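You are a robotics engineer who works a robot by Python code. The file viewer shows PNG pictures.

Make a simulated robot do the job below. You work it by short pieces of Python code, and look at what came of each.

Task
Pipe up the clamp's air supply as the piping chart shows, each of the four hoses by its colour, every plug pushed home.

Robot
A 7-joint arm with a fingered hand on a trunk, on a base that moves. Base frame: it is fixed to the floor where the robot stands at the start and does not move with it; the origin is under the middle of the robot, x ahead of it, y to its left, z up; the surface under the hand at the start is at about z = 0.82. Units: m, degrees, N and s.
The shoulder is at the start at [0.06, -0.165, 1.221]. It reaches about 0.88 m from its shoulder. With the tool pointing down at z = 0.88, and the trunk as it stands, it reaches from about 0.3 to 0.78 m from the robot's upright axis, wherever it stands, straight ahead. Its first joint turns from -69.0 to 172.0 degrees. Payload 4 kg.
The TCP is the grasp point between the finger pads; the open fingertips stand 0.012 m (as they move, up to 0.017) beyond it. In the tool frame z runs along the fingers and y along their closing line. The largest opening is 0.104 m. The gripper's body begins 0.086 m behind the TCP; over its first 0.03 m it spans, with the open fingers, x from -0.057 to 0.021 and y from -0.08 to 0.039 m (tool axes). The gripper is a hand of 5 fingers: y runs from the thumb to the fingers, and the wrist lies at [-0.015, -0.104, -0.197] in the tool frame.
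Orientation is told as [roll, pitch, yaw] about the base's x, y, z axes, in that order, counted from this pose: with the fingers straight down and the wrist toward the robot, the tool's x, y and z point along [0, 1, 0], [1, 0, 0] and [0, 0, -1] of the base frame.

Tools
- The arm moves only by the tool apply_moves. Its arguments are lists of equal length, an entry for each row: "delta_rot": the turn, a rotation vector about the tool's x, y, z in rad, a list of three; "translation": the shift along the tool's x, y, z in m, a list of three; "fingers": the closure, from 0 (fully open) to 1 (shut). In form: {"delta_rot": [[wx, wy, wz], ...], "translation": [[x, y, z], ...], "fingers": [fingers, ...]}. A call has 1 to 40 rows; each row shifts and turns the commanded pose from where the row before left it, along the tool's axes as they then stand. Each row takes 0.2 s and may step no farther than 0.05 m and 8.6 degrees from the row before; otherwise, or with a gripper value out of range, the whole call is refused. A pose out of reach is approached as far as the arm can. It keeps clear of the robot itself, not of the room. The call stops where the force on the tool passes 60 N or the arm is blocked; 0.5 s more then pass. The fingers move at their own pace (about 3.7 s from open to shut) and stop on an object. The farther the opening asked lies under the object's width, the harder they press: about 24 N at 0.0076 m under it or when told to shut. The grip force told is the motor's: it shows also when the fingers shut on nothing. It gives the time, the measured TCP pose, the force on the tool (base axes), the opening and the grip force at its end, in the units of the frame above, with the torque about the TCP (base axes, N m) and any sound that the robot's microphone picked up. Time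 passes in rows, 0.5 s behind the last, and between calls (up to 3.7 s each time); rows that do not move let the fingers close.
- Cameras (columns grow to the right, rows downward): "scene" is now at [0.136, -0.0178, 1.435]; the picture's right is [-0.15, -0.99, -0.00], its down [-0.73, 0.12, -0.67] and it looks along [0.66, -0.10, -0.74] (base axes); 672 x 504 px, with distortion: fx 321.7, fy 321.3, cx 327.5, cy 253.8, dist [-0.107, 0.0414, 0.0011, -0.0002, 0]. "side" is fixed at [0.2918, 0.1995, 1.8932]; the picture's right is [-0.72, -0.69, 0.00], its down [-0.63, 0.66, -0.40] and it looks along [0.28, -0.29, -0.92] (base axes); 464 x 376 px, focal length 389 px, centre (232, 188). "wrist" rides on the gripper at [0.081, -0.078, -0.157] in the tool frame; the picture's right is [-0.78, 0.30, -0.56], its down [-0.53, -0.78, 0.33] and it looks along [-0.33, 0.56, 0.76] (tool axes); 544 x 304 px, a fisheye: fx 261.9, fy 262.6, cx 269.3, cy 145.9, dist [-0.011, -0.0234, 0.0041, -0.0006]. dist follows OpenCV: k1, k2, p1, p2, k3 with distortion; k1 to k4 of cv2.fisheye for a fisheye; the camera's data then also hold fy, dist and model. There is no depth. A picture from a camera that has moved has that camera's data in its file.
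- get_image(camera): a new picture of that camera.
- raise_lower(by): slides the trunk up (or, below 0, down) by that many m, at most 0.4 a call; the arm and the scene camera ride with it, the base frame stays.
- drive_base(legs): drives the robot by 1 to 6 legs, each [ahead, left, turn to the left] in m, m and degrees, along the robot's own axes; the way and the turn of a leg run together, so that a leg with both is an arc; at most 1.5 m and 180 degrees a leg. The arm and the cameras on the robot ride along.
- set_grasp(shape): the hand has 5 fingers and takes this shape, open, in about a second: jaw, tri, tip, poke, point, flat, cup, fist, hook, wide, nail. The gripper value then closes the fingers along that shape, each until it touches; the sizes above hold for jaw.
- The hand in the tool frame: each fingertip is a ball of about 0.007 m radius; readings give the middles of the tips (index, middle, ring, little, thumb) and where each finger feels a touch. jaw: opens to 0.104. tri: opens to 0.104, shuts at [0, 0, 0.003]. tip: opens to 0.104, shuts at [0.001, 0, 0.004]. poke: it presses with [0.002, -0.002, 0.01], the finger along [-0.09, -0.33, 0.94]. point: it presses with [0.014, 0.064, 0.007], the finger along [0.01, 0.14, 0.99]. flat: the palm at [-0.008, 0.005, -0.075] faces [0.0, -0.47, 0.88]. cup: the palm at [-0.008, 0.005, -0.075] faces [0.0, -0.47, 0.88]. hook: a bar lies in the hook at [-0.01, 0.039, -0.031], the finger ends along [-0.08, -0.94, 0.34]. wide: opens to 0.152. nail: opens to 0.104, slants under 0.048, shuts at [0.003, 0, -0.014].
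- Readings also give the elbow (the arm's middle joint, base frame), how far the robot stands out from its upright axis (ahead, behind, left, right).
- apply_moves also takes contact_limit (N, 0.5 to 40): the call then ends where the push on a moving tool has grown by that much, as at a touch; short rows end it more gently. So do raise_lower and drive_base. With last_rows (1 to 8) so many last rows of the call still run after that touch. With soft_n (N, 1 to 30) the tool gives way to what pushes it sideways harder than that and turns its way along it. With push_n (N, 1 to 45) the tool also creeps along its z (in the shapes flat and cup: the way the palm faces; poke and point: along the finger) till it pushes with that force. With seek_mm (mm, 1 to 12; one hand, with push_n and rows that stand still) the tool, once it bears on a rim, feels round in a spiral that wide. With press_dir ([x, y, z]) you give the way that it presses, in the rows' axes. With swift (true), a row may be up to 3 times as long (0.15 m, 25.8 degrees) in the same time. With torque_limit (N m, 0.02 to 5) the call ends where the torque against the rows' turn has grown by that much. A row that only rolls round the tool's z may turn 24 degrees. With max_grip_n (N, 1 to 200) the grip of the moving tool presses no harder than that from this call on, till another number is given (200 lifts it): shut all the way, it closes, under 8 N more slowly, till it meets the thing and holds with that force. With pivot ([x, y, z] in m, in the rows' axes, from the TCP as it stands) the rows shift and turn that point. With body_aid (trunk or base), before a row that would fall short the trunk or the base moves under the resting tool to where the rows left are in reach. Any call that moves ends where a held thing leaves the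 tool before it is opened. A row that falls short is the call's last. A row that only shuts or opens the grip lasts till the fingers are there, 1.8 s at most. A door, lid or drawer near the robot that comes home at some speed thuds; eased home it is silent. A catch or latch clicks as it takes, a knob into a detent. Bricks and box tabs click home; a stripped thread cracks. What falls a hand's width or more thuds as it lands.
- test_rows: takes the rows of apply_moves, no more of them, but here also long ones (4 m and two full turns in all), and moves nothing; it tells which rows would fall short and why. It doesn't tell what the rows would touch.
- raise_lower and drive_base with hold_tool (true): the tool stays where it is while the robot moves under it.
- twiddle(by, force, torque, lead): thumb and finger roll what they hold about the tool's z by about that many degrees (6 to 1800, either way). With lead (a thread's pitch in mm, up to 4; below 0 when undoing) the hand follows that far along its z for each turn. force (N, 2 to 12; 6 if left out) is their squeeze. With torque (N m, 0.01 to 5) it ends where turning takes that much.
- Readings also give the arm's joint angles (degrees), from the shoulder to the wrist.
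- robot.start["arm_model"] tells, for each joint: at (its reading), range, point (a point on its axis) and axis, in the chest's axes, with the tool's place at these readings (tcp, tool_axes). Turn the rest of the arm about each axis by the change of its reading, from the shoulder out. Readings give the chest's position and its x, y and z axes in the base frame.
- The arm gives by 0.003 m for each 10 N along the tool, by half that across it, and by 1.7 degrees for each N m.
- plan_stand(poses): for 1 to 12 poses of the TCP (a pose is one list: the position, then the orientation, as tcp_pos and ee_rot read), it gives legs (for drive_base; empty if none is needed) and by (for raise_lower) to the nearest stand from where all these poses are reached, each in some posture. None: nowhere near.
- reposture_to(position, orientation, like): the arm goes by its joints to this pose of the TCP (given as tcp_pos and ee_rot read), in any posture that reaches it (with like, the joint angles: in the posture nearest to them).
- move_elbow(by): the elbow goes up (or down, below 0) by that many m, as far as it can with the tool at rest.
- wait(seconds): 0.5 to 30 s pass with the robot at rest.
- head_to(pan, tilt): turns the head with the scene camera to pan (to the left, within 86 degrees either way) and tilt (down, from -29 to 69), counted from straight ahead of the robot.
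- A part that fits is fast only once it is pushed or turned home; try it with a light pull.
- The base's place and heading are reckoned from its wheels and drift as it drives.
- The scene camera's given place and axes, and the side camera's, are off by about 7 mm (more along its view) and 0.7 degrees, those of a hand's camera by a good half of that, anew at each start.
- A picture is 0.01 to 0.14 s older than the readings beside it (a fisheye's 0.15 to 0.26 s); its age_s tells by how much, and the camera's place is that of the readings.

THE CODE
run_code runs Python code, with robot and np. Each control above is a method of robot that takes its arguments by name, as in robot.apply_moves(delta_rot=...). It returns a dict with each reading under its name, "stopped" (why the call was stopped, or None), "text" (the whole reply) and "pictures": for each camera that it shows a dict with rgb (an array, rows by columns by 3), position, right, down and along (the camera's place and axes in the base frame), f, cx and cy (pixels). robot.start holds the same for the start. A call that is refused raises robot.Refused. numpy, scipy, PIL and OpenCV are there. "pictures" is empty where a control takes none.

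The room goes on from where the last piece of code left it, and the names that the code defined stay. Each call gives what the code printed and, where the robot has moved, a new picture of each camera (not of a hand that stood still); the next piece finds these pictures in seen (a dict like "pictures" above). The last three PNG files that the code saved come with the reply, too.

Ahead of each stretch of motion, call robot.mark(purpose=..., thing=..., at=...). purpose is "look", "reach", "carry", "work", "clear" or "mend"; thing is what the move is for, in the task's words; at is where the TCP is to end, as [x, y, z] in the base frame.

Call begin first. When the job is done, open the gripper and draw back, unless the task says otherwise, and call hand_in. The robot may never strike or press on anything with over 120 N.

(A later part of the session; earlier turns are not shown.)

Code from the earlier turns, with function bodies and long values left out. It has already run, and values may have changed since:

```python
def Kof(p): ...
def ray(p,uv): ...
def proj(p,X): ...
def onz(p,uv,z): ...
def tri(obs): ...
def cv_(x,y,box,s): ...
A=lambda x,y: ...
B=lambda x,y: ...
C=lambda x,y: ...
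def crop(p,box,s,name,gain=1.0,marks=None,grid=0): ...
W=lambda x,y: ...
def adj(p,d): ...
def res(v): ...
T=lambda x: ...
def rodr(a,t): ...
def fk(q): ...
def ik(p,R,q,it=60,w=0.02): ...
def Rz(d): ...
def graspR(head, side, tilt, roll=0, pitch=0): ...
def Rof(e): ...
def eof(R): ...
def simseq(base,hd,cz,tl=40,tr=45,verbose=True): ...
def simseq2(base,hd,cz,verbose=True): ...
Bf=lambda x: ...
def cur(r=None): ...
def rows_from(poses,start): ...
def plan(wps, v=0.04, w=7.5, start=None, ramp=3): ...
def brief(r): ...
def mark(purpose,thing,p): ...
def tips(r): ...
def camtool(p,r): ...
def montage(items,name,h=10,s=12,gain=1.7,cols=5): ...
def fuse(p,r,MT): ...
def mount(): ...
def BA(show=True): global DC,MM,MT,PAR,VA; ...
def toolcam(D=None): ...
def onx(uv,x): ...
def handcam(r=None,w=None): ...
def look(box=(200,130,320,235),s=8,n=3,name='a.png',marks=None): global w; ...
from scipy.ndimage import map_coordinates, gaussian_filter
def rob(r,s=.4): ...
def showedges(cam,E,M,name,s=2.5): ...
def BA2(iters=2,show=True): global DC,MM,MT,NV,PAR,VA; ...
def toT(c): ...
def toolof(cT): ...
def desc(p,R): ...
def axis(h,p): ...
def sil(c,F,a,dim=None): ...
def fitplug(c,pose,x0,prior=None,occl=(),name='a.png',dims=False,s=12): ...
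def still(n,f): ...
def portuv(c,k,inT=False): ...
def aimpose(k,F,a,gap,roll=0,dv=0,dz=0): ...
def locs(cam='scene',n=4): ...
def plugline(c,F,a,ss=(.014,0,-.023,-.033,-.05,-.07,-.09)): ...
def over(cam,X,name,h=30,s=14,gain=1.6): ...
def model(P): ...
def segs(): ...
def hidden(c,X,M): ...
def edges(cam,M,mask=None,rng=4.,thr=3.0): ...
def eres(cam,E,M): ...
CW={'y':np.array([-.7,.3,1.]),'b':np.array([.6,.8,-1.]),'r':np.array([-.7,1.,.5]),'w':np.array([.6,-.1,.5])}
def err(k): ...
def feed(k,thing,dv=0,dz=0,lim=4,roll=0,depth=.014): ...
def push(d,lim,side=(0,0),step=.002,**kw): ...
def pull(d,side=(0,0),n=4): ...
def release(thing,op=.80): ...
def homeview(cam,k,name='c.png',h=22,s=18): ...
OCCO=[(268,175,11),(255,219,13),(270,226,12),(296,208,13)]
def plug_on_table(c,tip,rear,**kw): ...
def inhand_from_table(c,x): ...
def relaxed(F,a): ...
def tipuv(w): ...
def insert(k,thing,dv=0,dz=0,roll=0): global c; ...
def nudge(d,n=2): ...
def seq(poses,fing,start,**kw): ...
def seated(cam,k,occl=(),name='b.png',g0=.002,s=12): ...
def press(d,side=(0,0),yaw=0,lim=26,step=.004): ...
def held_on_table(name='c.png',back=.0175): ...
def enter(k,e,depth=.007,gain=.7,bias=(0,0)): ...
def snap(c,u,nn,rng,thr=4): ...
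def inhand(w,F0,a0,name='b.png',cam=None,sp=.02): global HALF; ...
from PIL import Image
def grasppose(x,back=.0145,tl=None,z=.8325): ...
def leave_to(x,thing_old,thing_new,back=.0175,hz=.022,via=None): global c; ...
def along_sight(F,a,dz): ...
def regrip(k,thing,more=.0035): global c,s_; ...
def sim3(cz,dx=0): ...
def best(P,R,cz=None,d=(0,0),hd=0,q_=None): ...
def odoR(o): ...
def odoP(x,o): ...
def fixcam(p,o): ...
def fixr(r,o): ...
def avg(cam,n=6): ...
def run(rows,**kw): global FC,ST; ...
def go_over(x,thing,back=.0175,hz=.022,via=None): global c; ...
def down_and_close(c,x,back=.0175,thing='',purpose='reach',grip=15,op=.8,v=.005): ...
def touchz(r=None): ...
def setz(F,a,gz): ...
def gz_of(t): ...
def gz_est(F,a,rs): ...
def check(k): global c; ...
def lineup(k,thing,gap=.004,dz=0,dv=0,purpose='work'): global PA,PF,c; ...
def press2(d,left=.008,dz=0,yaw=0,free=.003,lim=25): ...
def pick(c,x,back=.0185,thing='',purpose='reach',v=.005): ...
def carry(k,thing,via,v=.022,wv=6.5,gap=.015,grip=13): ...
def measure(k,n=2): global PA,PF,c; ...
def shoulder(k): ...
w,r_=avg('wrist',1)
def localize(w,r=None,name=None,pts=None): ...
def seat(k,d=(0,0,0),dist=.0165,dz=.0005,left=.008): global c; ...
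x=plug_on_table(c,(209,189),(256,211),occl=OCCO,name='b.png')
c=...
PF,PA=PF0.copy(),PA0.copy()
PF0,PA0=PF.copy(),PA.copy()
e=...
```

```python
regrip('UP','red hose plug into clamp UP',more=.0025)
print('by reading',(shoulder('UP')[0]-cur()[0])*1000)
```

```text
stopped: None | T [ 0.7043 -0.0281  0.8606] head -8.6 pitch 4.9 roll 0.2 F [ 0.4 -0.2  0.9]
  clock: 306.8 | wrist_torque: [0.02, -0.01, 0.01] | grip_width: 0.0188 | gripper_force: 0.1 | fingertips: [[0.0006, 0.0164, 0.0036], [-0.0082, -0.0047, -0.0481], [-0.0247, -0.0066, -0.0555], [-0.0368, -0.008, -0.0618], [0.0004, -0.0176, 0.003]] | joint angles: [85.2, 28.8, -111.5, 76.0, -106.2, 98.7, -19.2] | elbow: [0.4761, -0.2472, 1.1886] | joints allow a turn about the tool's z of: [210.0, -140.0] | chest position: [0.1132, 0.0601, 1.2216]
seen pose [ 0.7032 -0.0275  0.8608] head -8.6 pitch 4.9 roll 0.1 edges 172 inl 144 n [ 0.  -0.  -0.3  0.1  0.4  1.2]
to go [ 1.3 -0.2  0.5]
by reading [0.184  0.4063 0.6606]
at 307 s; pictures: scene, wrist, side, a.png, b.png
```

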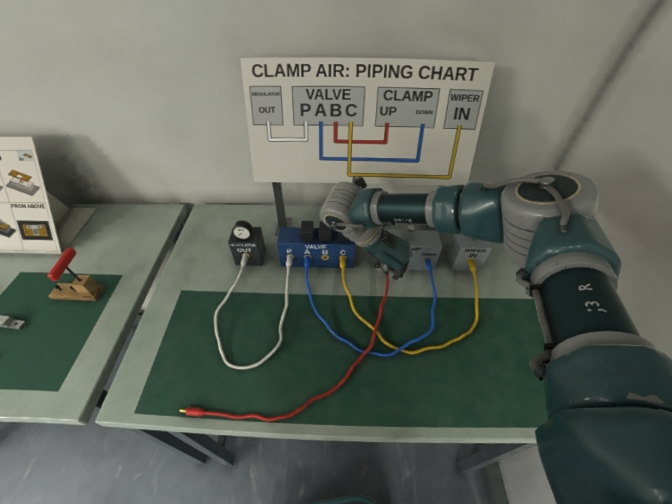

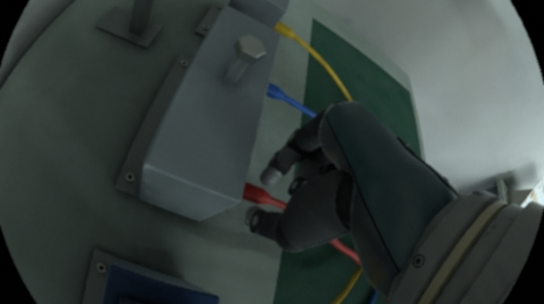

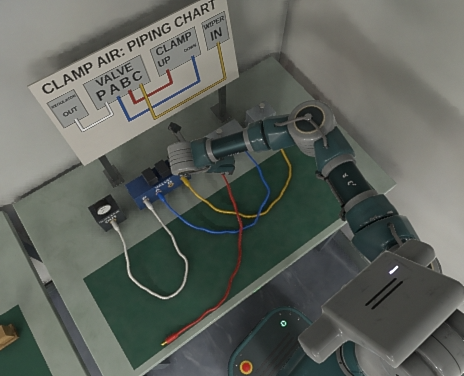

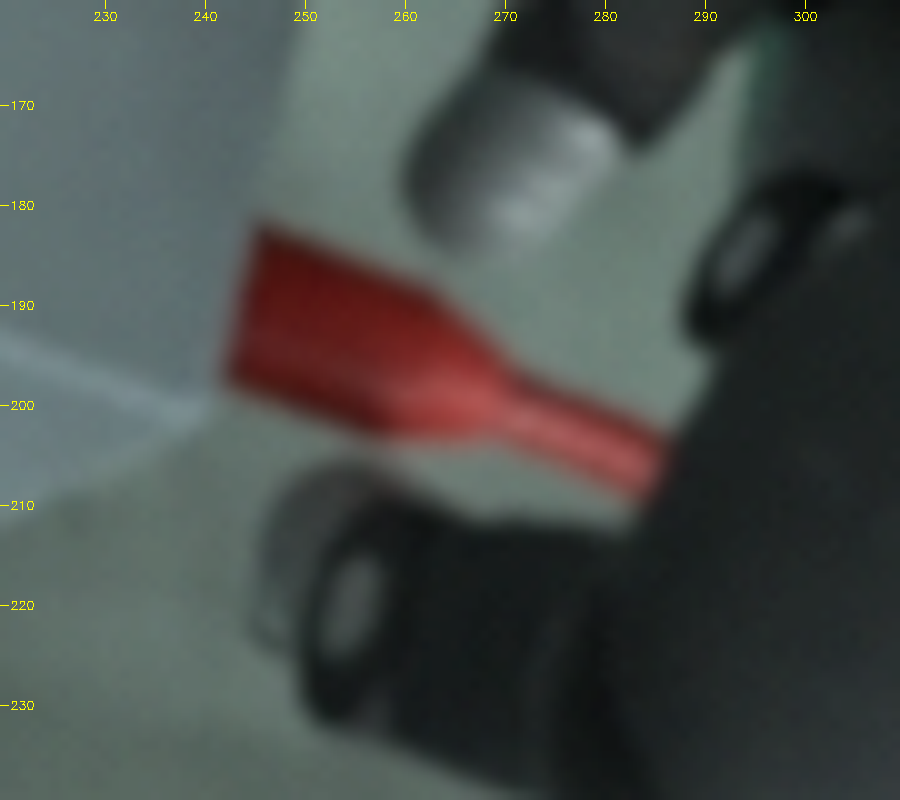

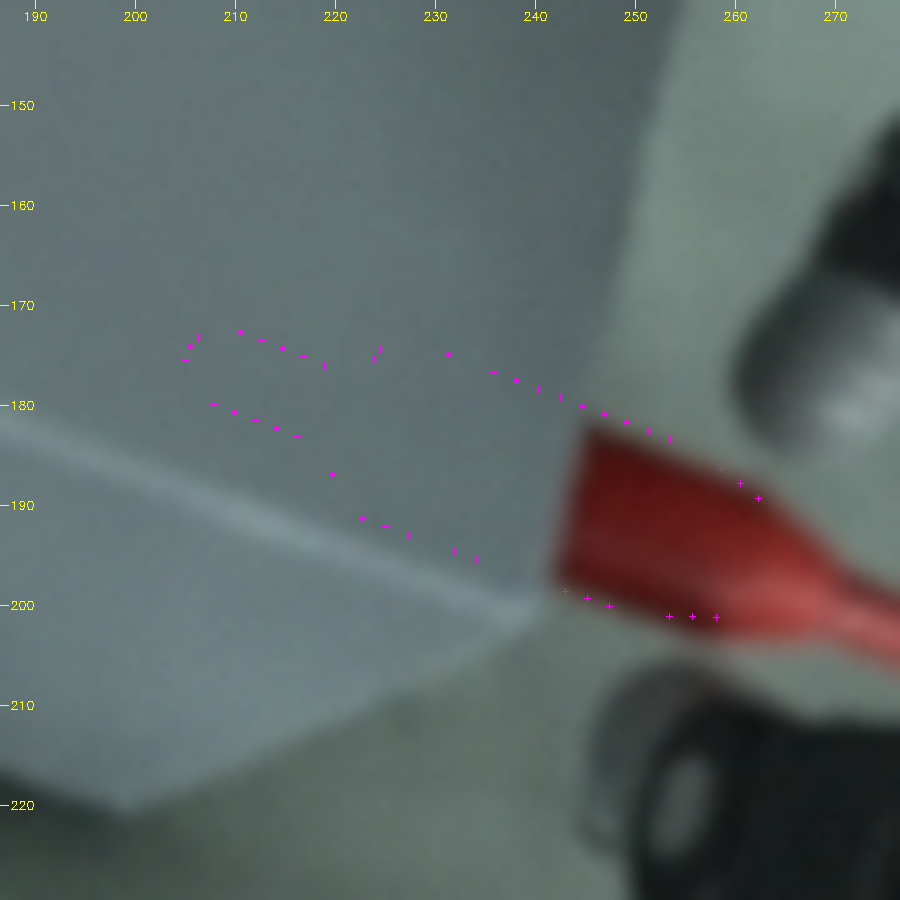

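```python
def seat(k,d=(0,0,0),dist=.019,dz=.001,left=.007):
    global c
    p,R=cur(); q=p+np.array(d); seq([(q,R)]*2 if np.any(d) else [(q,R)],[.82,1.] if np.any(d) else [1.],(p,R),max_grip_n=200)
    r=seq([(p+[dist*t,left*t,dz*t],R) for t in np.arange(1,6)/5],[1.]*5,(p,R),contact_limit=25); ok='snap' in r['text']
    if ok:
        Fu=-T(r['contact_force'])[0]; back=.00048*Fu+.0042
        seq([(p+[-back*t,-(left-.0015)*t,-dz*t],R) for t in (.25,.5,.75,1.)],[1.]*4,(p,R))
    look((220,160,310,240),10,n=1); c=localize(w); homeview(c,k,'b.png',h=45,s=10); return ok
ok=seat('UP',(.001,0,0)); print(ok)
```

```text
stopped: None | T [ 0.7028 -0.0262  0.8623] head -8.5 pitch 4.8 roll 0.2 F [-1.1  1.7  0.1]
  clock: 308.4 | wrist_torque: [0.03, 0.0, 0.02] | grip_width: 0.0092 | gripper_force: 13.4 | fingertips: [[0.0015, 0.0116, 0.0037], [-0.0079, -0.0039, -0.0502], [-0.0254, -0.0074, -0.0601], [-0.0366, -0.0079, -0.0664], [0.0005, -0.0101, 0.0027]] | touch: [[0.0025, 0.0069, 0.0039], -, -, -, [0.0003, -0.0046, 0.0034]] | joint angles: [85.2, 28.7, -111.5, 75.7, -106.2, 98.7, -19.4] | elbow: [0.4767, -0.249, 1.187] | joints allow a turn about the tool's z of: [210.0, -140.0] | chest position: [0.1131, 0.0604, 1.2216]
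stopped: None | T [ 0.7151 -0.0224  0.861 ] head -8.8 pitch 4.2 roll -0.1 F [-16.5  -3.2  -0.2]
  clock: 309.7 | wrist_torque: [0.02, 0.01, -0.13] | grip_width: 0.008 | gripper_force: 24.0 | fingertips: [[0.002, 0.0126, 0.0035], [-0.0075, -0.0017, -0.0577], [-0.0261, -0.0037, -0.0662], [-0.0373, -0.006, -0.0707], [-0.0044, -0.007, 0.0005]] | touch: [[0.0001, 0.0104, 0.0046], -, -, -, [-0.003, -0.0033, 0.0022]] | joint angles: [84.6, 25.9, -111.3, 69.7, -105.5, 98.5, -22.8] | elbow: [0.4818, -0.2337, 1.1828] | joints allow a turn about the tool's z of: [210.0, -140.0] | chest position: [0.1089, 0.0607, 1.2222] | heard: snap
stopped: None | T [ 0.7113 -0.0242  0.8618] head -8.4 pitch 5.0 roll 0.3 F [2.8 2.3 1.7]
  clock: 311.0 | wrist_torque: [0.01, 0.01, 0.08] | grip_width: 0.0086 | gripper_force: 24.2 | fingertips: [[0.0015, 0.0121, 0.0039], [-0.0075, -0.0017, -0.0577], [-0.0255, -0.004, -0.0657], [-0.0373, -0.006, -0.0707], [-0.0012, -0.0092, 0.0015]] | touch: [[0.0007, 0.0083, 0.0018], -, -, -, [-0.0002, -0.0056, 0.0037]] | joint angles: [85.1, 27.9, -111.3, 73.8, -106.4, 98.3, -20.7] | elbow: [0.4774, -0.2435, 1.1879] | joints allow a turn about the tool's z of: [210.0, -140.0] | chest position: [0.1136, 0.0621, 1.2222]
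seen pose [ 0.7122 -0.0244  0.8615] head -8.4 pitch 5.0 roll 0.2 edges 162 inl 138 n [-0.7 -0.5 -0.3  1.  -0.5  0.1]
True
at 311 s; pictures: scene, wrist, side, a.png, b.png
```

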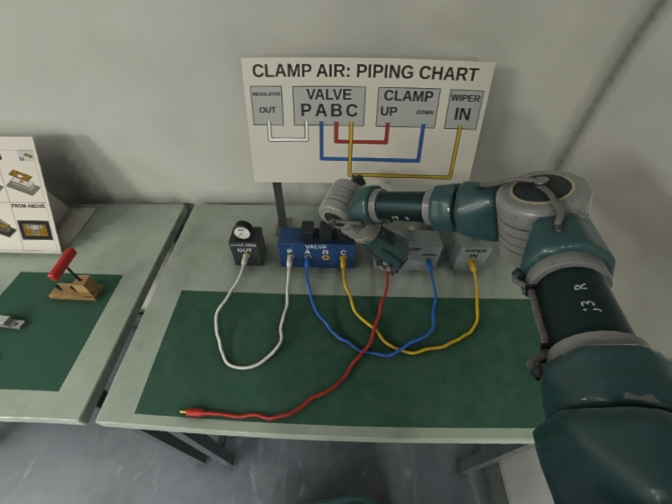

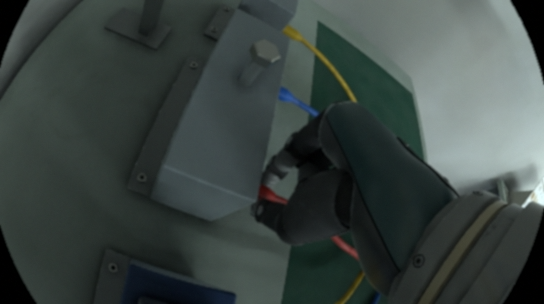

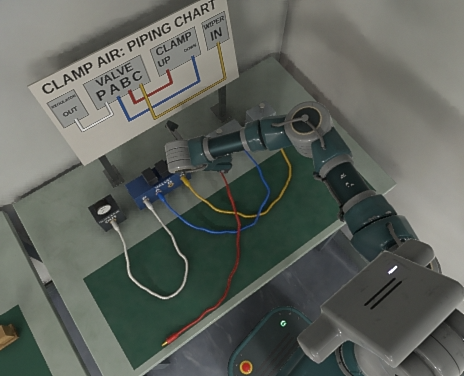

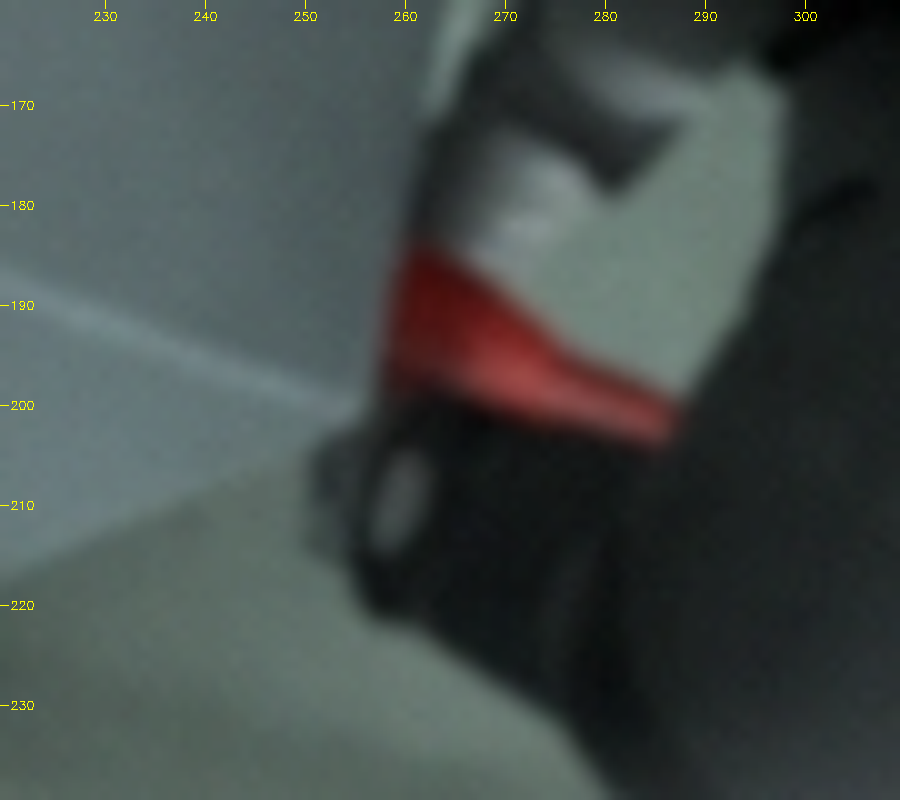

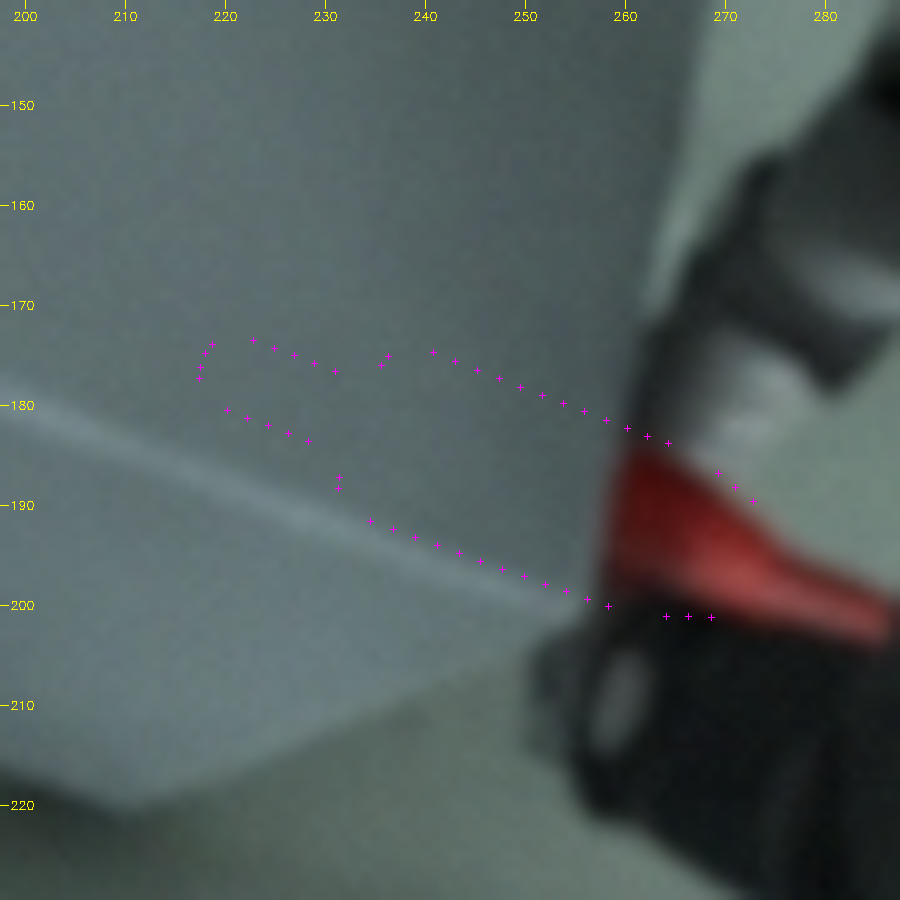

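```python
r=pull(.002,n=1)
w,_=avg('wrist',1); c=localize(w); homeview(c,'UP','b.png',h=45,s=10)
s_=locs(n=3); x=plug_on_table(s_,(179.5,411),(205,413),name='c.png')
if T(r['contact_force'])[0]>3.5:
    leave_to(x,'red hose plug in clamp UP','red hose, second plug',back=.0185,hz=.023)
```

```text
stopped: None | T [ 0.7113 -0.0253  0.8616] head -8.4 pitch 5.1 roll 0.3 F [4.5 1.7 0. ]
  clock: 311.6 | wrist_torque: [0.01, -0.03, 0.1] | grip_width: 0.008 | gripper_force: 23.6 | fingertips: [[0.0014, 0.0108, 0.0031], [-0.0075, -0.0017, -0.0577], [-0.0255, -0.004, -0.0657], [-0.0373, -0.006, -0.0707], [0.0002, -0.0098, 0.0023]] | touch: [[0.0006, 0.0069, 0.0031], -, -, -, [0.0002, -0.0062, 0.0034]] | joint angles: [85.2, 28.1, -111.3, 74.3, -106.4, 98.3, -20.4] | elbow: [0.4763, -0.2428, 1.1888] | joints allow a turn about the tool's z of: [210.0, -140.0] | chest position: [0.1141, 0.0619, 1.2222]
seen pose [ 0.7115 -0.025   0.8617] head -8.3 pitch 5.1 roll 0.3 edges 174 inl 146 n [-0.6 -0.2  0.1 -0.1 -0.3  0.5]
plug front u,v,head [ 0.3856  0.3557 83.9171]
22 every row is in reach
stopped: None | T [ 0.7105 -0.0237  0.8626] head -8.3 pitch 5.0 roll 0.3 F [-0.   0.8 -1. ]
  clock: 313.6 | mean force: [-0.3, 0.46, 0.0] | wrist_torque: [0.02, 0.01, 0.0] | grip_width: 0.0213 | gripper_force: 0.0 | fingertips: [[-0.0004, 0.018, 0.0046], [-0.0086, -0.0036, -0.0503], [-0.0249, -0.0068, -0.0575], [-0.037, -0.0073, -0.0631], [0.0002, -0.019, 0.0031]] | joint angles: [85.2, 28.0, -111.3, 74.0, -106.4, 98.3, -20.6] | elbow: [0.4763, -0.2428, 1.1888] | joints allow a turn about the tool's z of: [210.0, -140.0] | chest position: [0.1119, 0.0606, 1.2226]
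stopped: None | T [0.3843 0.3375 0.8549] head 83.4 pitch 4.0 roll 1.4 F [ 0.2  0.6 -0.2]
  clock: 319.0 | wrist_torque: [-0.03, -0.03, -0.03] | grip_width: 0.021 | gripper_force: 0.0 | fingertips: [[-0.0004, 0.018, 0.0046], [-0.0095, -0.0038, -0.0478], [-0.025, -0.0074, -0.055], [-0.0364, -0.0083, -0.0614], [0.0002, -0.019, 0.0031]] | joint angles: [65.6, -9.4, -104.9, 105.4, -144.4, 109.6, -47.4] | elbow: [0.4677, -0.0239, 1.0794] | joints allow a turn about the tool's z of: [270.0, -160.0] | chest position: [0.1122, 0.064, 1.2216]
seen pose [0.3822 0.3376 0.8555] head 83.4 pitch 3.8 roll 1.3 edges 304 inl 211 n [-0.3  1.5 -0.8 -0.6  1.3 -0.4]
at 319 s; pictures: scene, wrist, side, b.png, c.png, a.png
```

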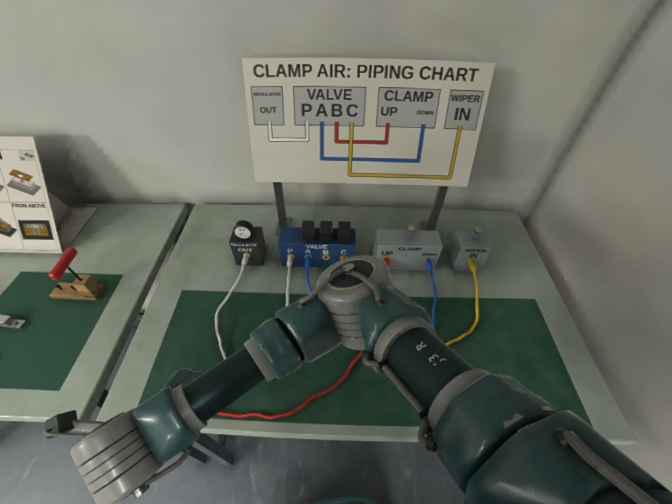

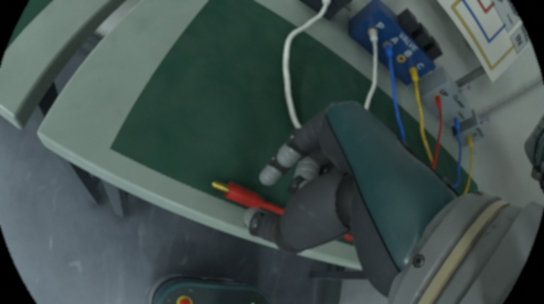

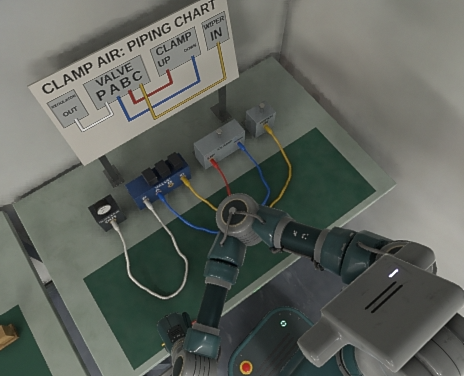

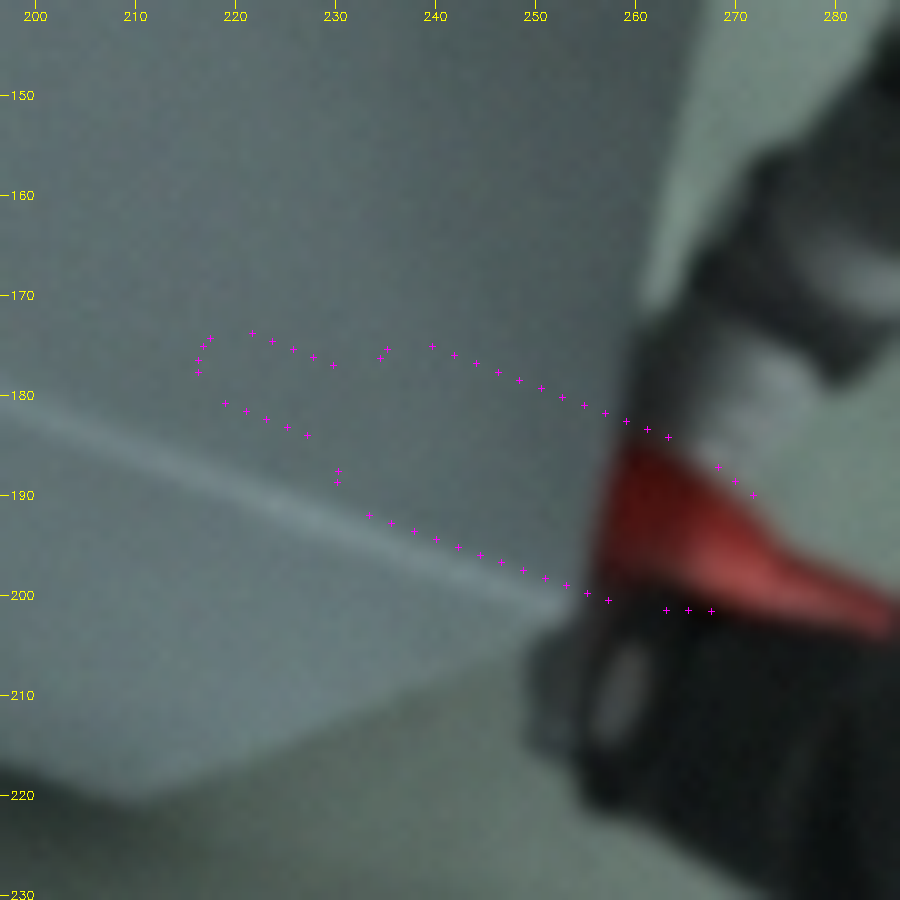

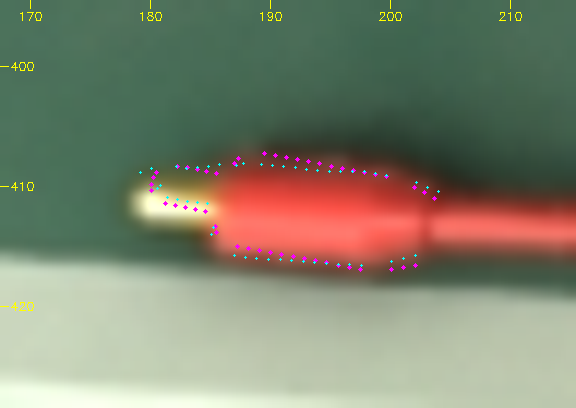

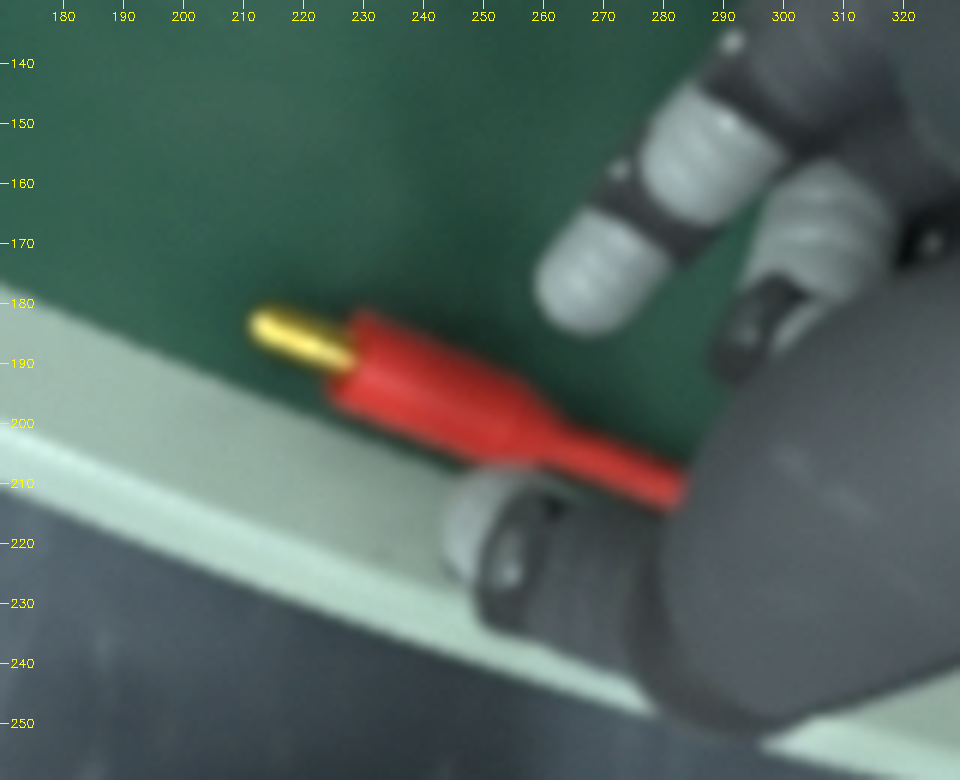

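```python
x=plug_on_table(c,(210.5,182.5),(262,203.5),occl=OCCO,name='b.png')
if pick(c,x,thing='red hose, second plug'):
    look((190,140,320,250),7,n=1); c=localize(w); PF0,PA0=held_on_table(back=.0185)
```

```text
plug front u,v,head [ 0.3846  0.3582 88.0997]
stopped: stopped in row 9: the force on the tool changed by as much as was asked; the commanded pose now lies on the row's line, as far along as the tool got | T [0.3875 0.339  0.831 ] head 88.0 pitch 4.3 roll 1.0 F [-0.7 -0.4  2.4]
  clock: 321.6 | wrist_torque: [0.02, 0.01, -0.02] | grip_width: 0.0166 | gripper_force: 4.9 | fingertips: [[0.0008, 0.011, 0.0029], [-0.0088, -0.0043, -0.0565], [-0.0249, -0.0062, -0.0627], [-0.0362, -0.0076, -0.0688], [0.001, -0.0123, 0.0011]] | touch: [[0.0007, 0.0068, 0.004], -, -, -, [0.0003, -0.0075, 0.0039]] | joint angles: [57.1, -5.8, -102.2, 104.7, -156.3, 108.1, -58.3] | elbow: [0.4481, -0.0484, 1.0346] | joints allow a turn about the tool's z of: [280.0, -150.0] | chest position: [0.1118, 0.0638, 1.2211] | stopped in row 9: the force on the tool changed by as much as was asked; the commanded pose now lies on the row's line, as far along as the tool got
stopped: None | T [0.387  0.339  0.8315] head 88.3 pitch 4.5 roll 0.9 F [ 0.1 -0.7  5.4]
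  clock: 322.7 | mean force: [0.24, 0.17, 4.69] | wrist_torque: [0.02, -0.04, -0.01] | grip_width: 0.0106 | gripper_force: 5.4 | fingertips: [[0.0015, 0.0113, 0.004], [-0.0072, -0.0023, -0.0569], [-0.0264, -0.0057, -0.0642], [-0.0368, -0.0064, -0.0689], [0.0014, -0.0112, 0.0032]] | touch: [[0.001, 0.0064, 0.0046], -, -, -, [0.0003, -0.0066, 0.0038]] | joint angles: [57.1, -5.8, -102.2, 104.7, -156.4, 108.2, -58.2] | elbow: [0.4481, -0.0484, 1.0346] | joints allow a turn about the tool's z of: [280.0, -150.0] | chest position: [0.1117, 0.0636, 1.2212]
seen pose [0.3865 0.3384 0.8319] head 88.1 pitch 4.3 roll 0.9 edges 299 inl 224 n [ 0.1  0.3  0.1 -0.7  2.   0.2]
plug front u,v,head [ 0.3848  0.3579 89.3868]
in hand: front [ 0.0189 -0.0022  0.0064] axis [ 0.9969 -0.0205  0.0761] at x=0 [ 0.     -0.0018  0.005 ]
at 323 s; pictures: scene, wrist, side, b.png, a.png, c.png
```

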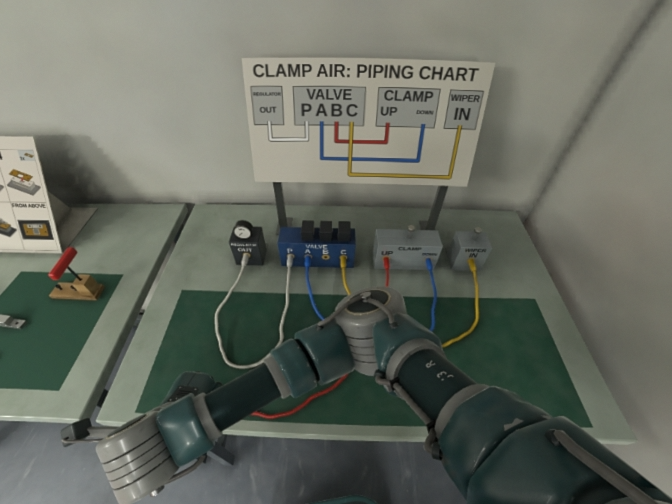

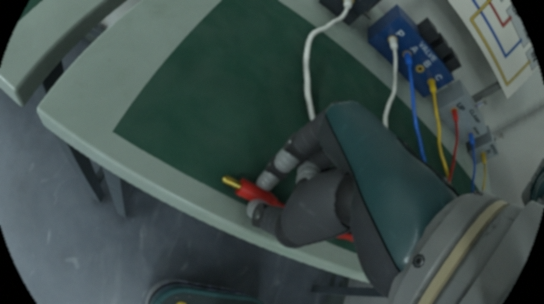

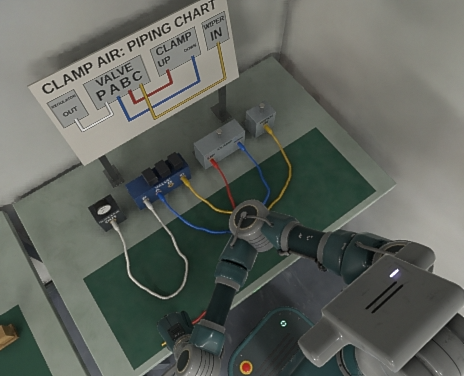

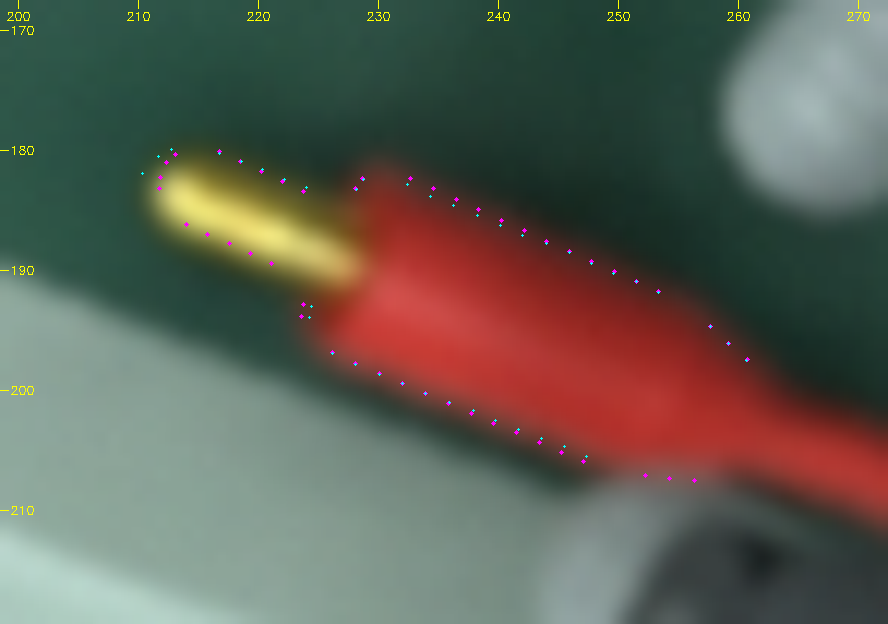

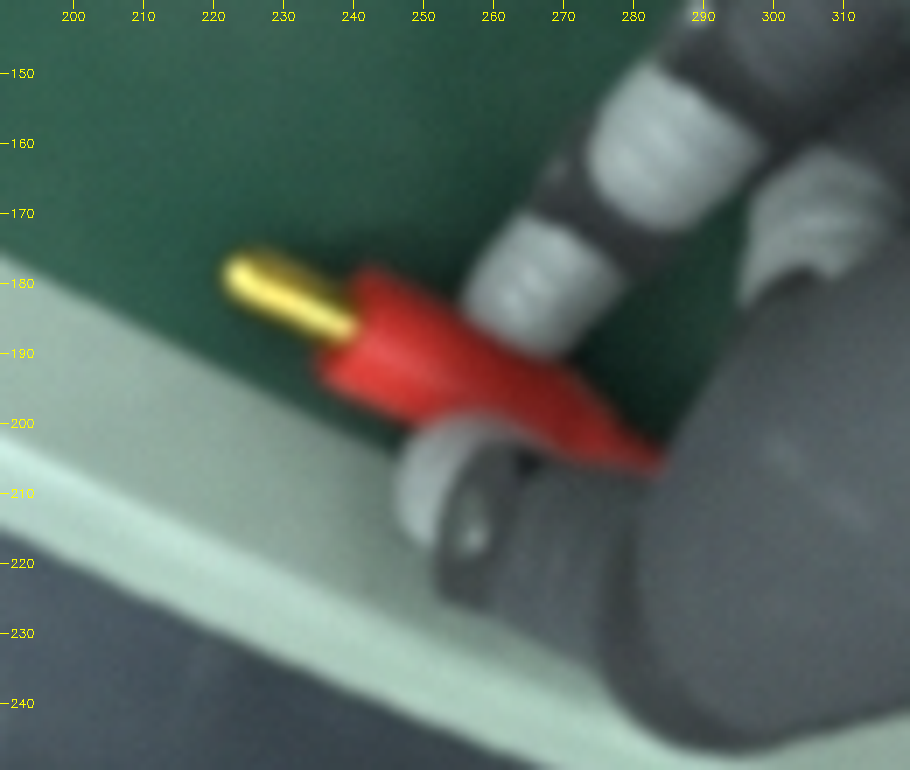

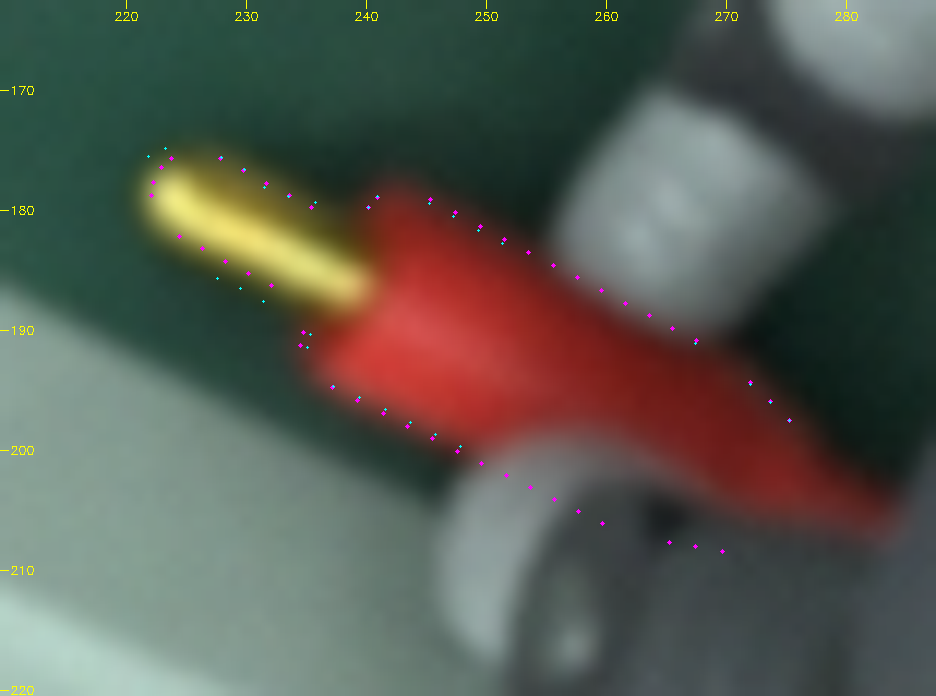

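```python
PA0[1]=.0; PF0[1]=-.002; PF,PA=PF0.copy(),PA0.copy()
if carry('B','red hose plug to valve B',[(np.array([.485,.295,.888]),graspR(62,1,4,0),1.),(np.array([.585,.185,.895]),graspR(26,1,4,0),1.),(np.array([.635,.124,.884]),graspR(5,1,4,0),1.)]):
    e=measure('B')
```

```text
22 every row is in reach [0.688  0.1166 0.864 ]
stopped: None | T [0.3873 0.3387 0.8379] head 88.0 pitch 4.3 roll 1.1 F [ 0.4 -0.3 -0.8]
  clock: 323.5 | wrist_torque: [0.01, 0.01, 0.0] | grip_width: 0.0102 | gripper_force: 4.7 | fingertips: [[0.0015, 0.0113, 0.004], [-0.0072, -0.0023, -0.0569], [-0.0247, -0.0049, -0.0644], [-0.0368, -0.0064, -0.0689], [0.0001, -0.0116, 0.0032]] | touch: [[0.0013, 0.0066, 0.0053], -, -, -, [-0.0003, -0.006, 0.005]] | joint angles: [57.6, -5.9, -101.7, 105.5, -155.6, 108.9, -58.2] | elbow: [0.4537, -0.0456, 1.0382] | joints allow a turn about the tool's z of: [280.0, -150.0] | chest position: [0.111, 0.064, 1.2216]
stopped: stopped in row 18: the held thing left the tool; the commanded pose is now the measured one | T [0.6301 0.1281 0.8844] head 7.5 pitch 3.4 roll -0.3 F [ 1.8 -0.1 -0.2]
  clock: 327.5 | wrist_torque: [-0.01, 0.05, 0.02] | grip_width: 0.0003 | gripper_force: 8.3 | fingertips: [[0.0009, 0.007, 0.0056], [-0.0091, -0.0032, -0.0467], [-0.0253, -0.0074, -0.0571], [-0.0359, -0.0084, -0.0616], [-0.0002, -0.0067, 0.0034]] | joint angles: [88.3, 12.5, -112.2, 83.9, -101.7, 102.8, -13.2] | elbow: [0.5052, -0.1567, 1.2051] | joints allow a turn about the tool's z of: [200.0, -140.0] | chest position: [0.1121, 0.0618, 1.2208] | stopped in row 18: the held thing left the tool; the commanded pose is now the measured one
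seen pose [0.6303 0.1282 0.8843] head 7.6 pitch 3.5 roll -0.1 edges 212 inl 175 n [ 0.3 -1.   0.4 -2.3 -3.3 -1.5]
Traceback (most recent call last):
  File "code142", line 4, in <module>
    e=measure('B')
  File "code124", line 13, in measure
    look((205,155,305,225),9,n=n); c=localize(w); PF,PA=inhand(w,setz(PF0,PA0,gz_of(touchz())),PA0,cam=c); PF=setz(PF,PA,gz_est(PF,PA,[ST])); return err(k)
                                                                                    ~~~~~~^^
  File "code117", line 4, in touchz
    t=(r or ST)['touch']; return (t[0][2]+t[4][2])/2
      ~~~~~~~~~^^^^^^^^^
KeyError: 'touch'
at 327 s; pictures: scene, wrist, side, a.png
```

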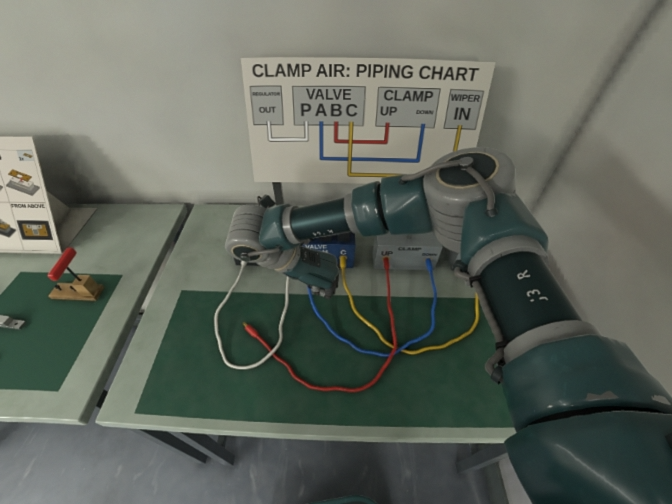

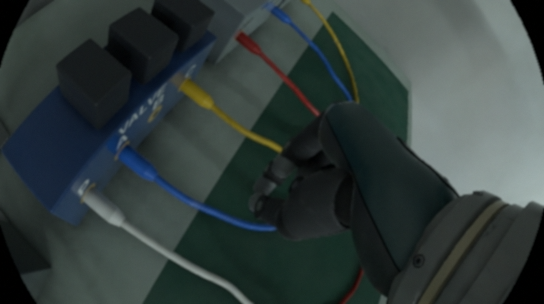

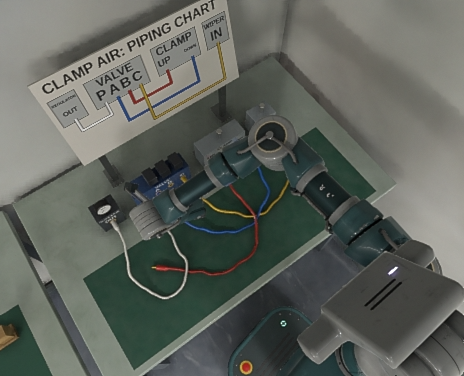

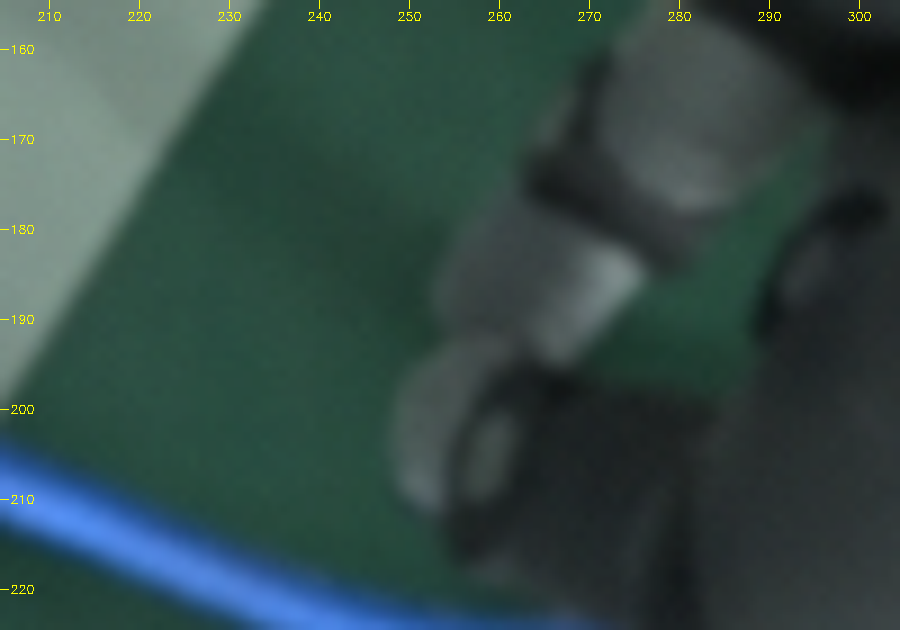

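```python
s_=locs(n=4); sd=locs('side',3); w,_=avg('wrist',3); c=localize(w)
crop(s_,(205,295,335,400),8,'a.png',1.3,None,10)
x=plug_on_table(s_,(244.5,323.5),(257,336.5),name='b.png')
im=[homeview(c,k,None,h=30,s=8) for k in ('P','A','C','UP')]
Image.fromarray(np.vstack([np.hstack(im[:2]),np.hstack(im[2:])])).save('c.png')
```

```text
seen pose [0.6303 0.1282 0.8843] head 7.6 pitch 3.5 roll -0.1 edges 212 inl 172 n [ 0.3 -1.   0.3 -2.2 -3.3 -1.5]
plug front u,v,head [ 0.5611  0.2797 52.3852]
at 327 s; pictures: a.png, b.png, c.png
```

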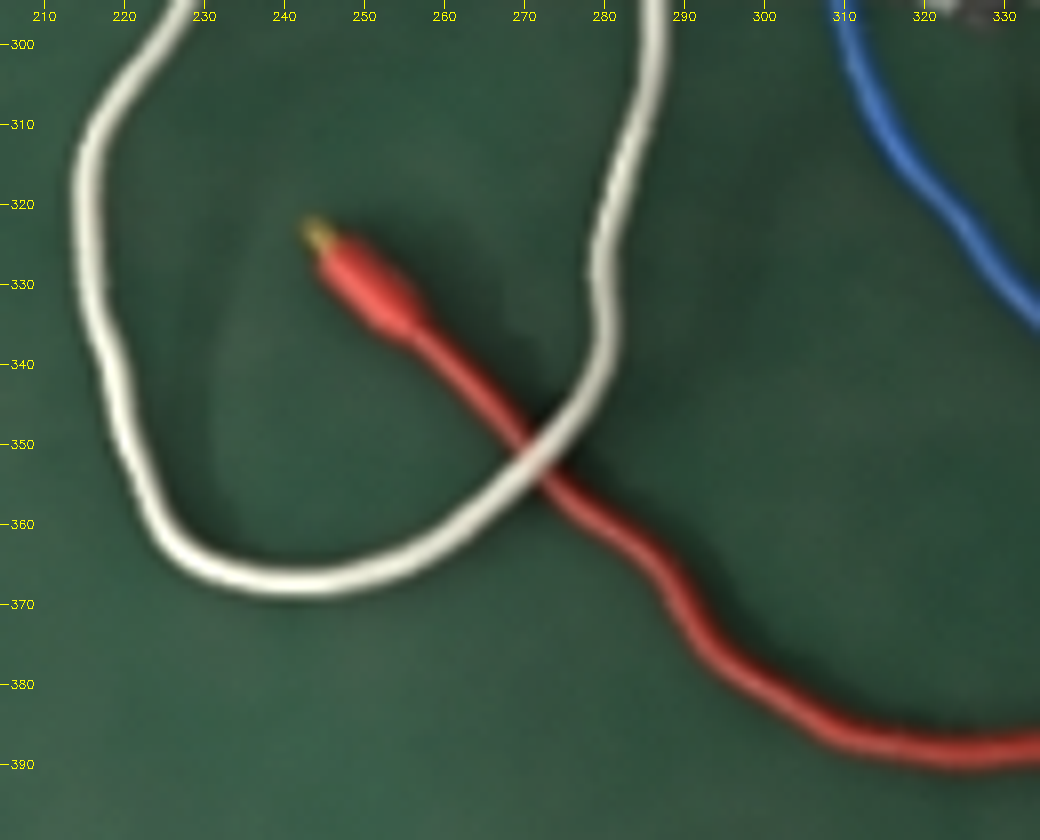

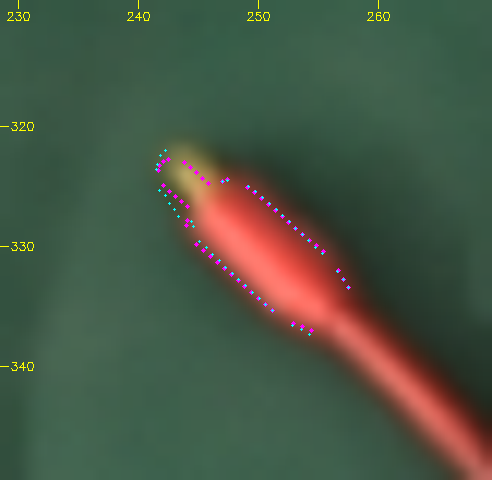

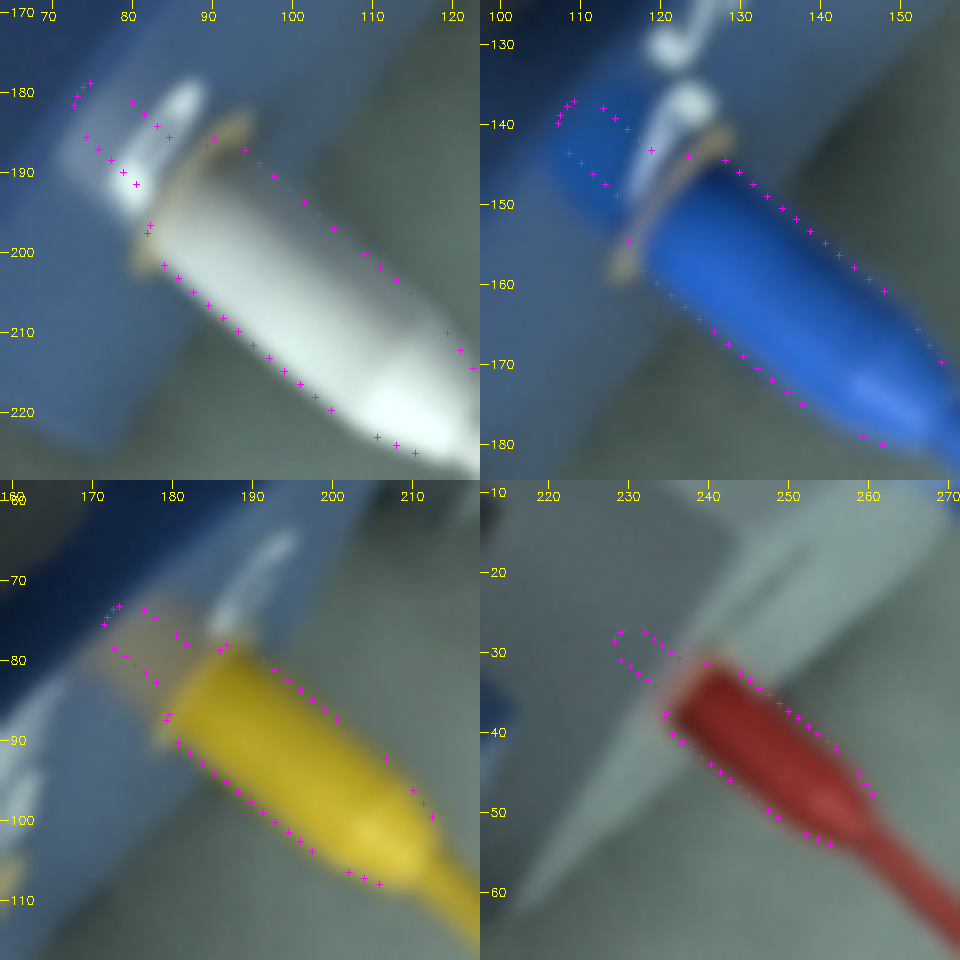

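```python
crop(sd,(110,215,270,315),7,'a.png',1.3,None,10)
red=[(256,336),(263,343),(270,351),(276,357),(282,361),(287,366),(291,373),(297,379),(305,384),(315,388),(330,388)]
print(np.array([onz(s_,q,.823) for q in red]).round(3))
wh=[(286,300),(283,315),(280,328),(280,340),(276,347),(271,352),(262,360),(252,366),(240,367),(228,365),(222,355),(218,338)]
f=sd['f32']; Wm=gaussian_filter(f.min(2),.7)
for q in wh:
    zs=np.linspace(.822,.87,49); X=np.array([onz(s_,q,z) for z in zs]); u=proj(sd,X); v_=map_coordinates(Wm,[u[:,1],u[:,0]],order=1); print(q,X[v_.argmax()].round(3),int(v_.max()),int(v_.min()))
```

```text
[[0.543 0.257 0.823]
 [0.528 0.239 0.823]
 [0.511 0.222 0.823]
 [0.498 0.208 0.823]
 [0.49  0.195 0.823]
 [0.48  0.184 0.823]
 [0.467 0.175 0.823]
 [0.455 0.162 0.823]
 [0.446 0.146 0.823]
 [0.439 0.127 0.823]
 [0.44  0.098 0.823]]
(286, 300) [0.618 0.199 0.849] 137 67
(283, 315) [0.589 0.204 0.835] 142 31
(280, 328) [0.559 0.207 0.832] 144 41
(280, 340) [0.533 0.204 0.829] 146 27
(276, 347) [0.518 0.211 0.826] 138 27
(271, 352) [0.505 0.218 0.83 ] 137 42
(262, 360) [0.487 0.234 0.831] 143 36
(252, 366) [0.478 0.254 0.822] 156 40
(240, 367) [0.472 0.275 0.828] 158 43
(228, 365) [0.478 0.302 0.822] 153 54
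(222, 355) [0.493 0.315 0.833] 149 55
(218, 338) [0.534 0.336 0.825] 167 33
at 327 s; pictures: a.png
```

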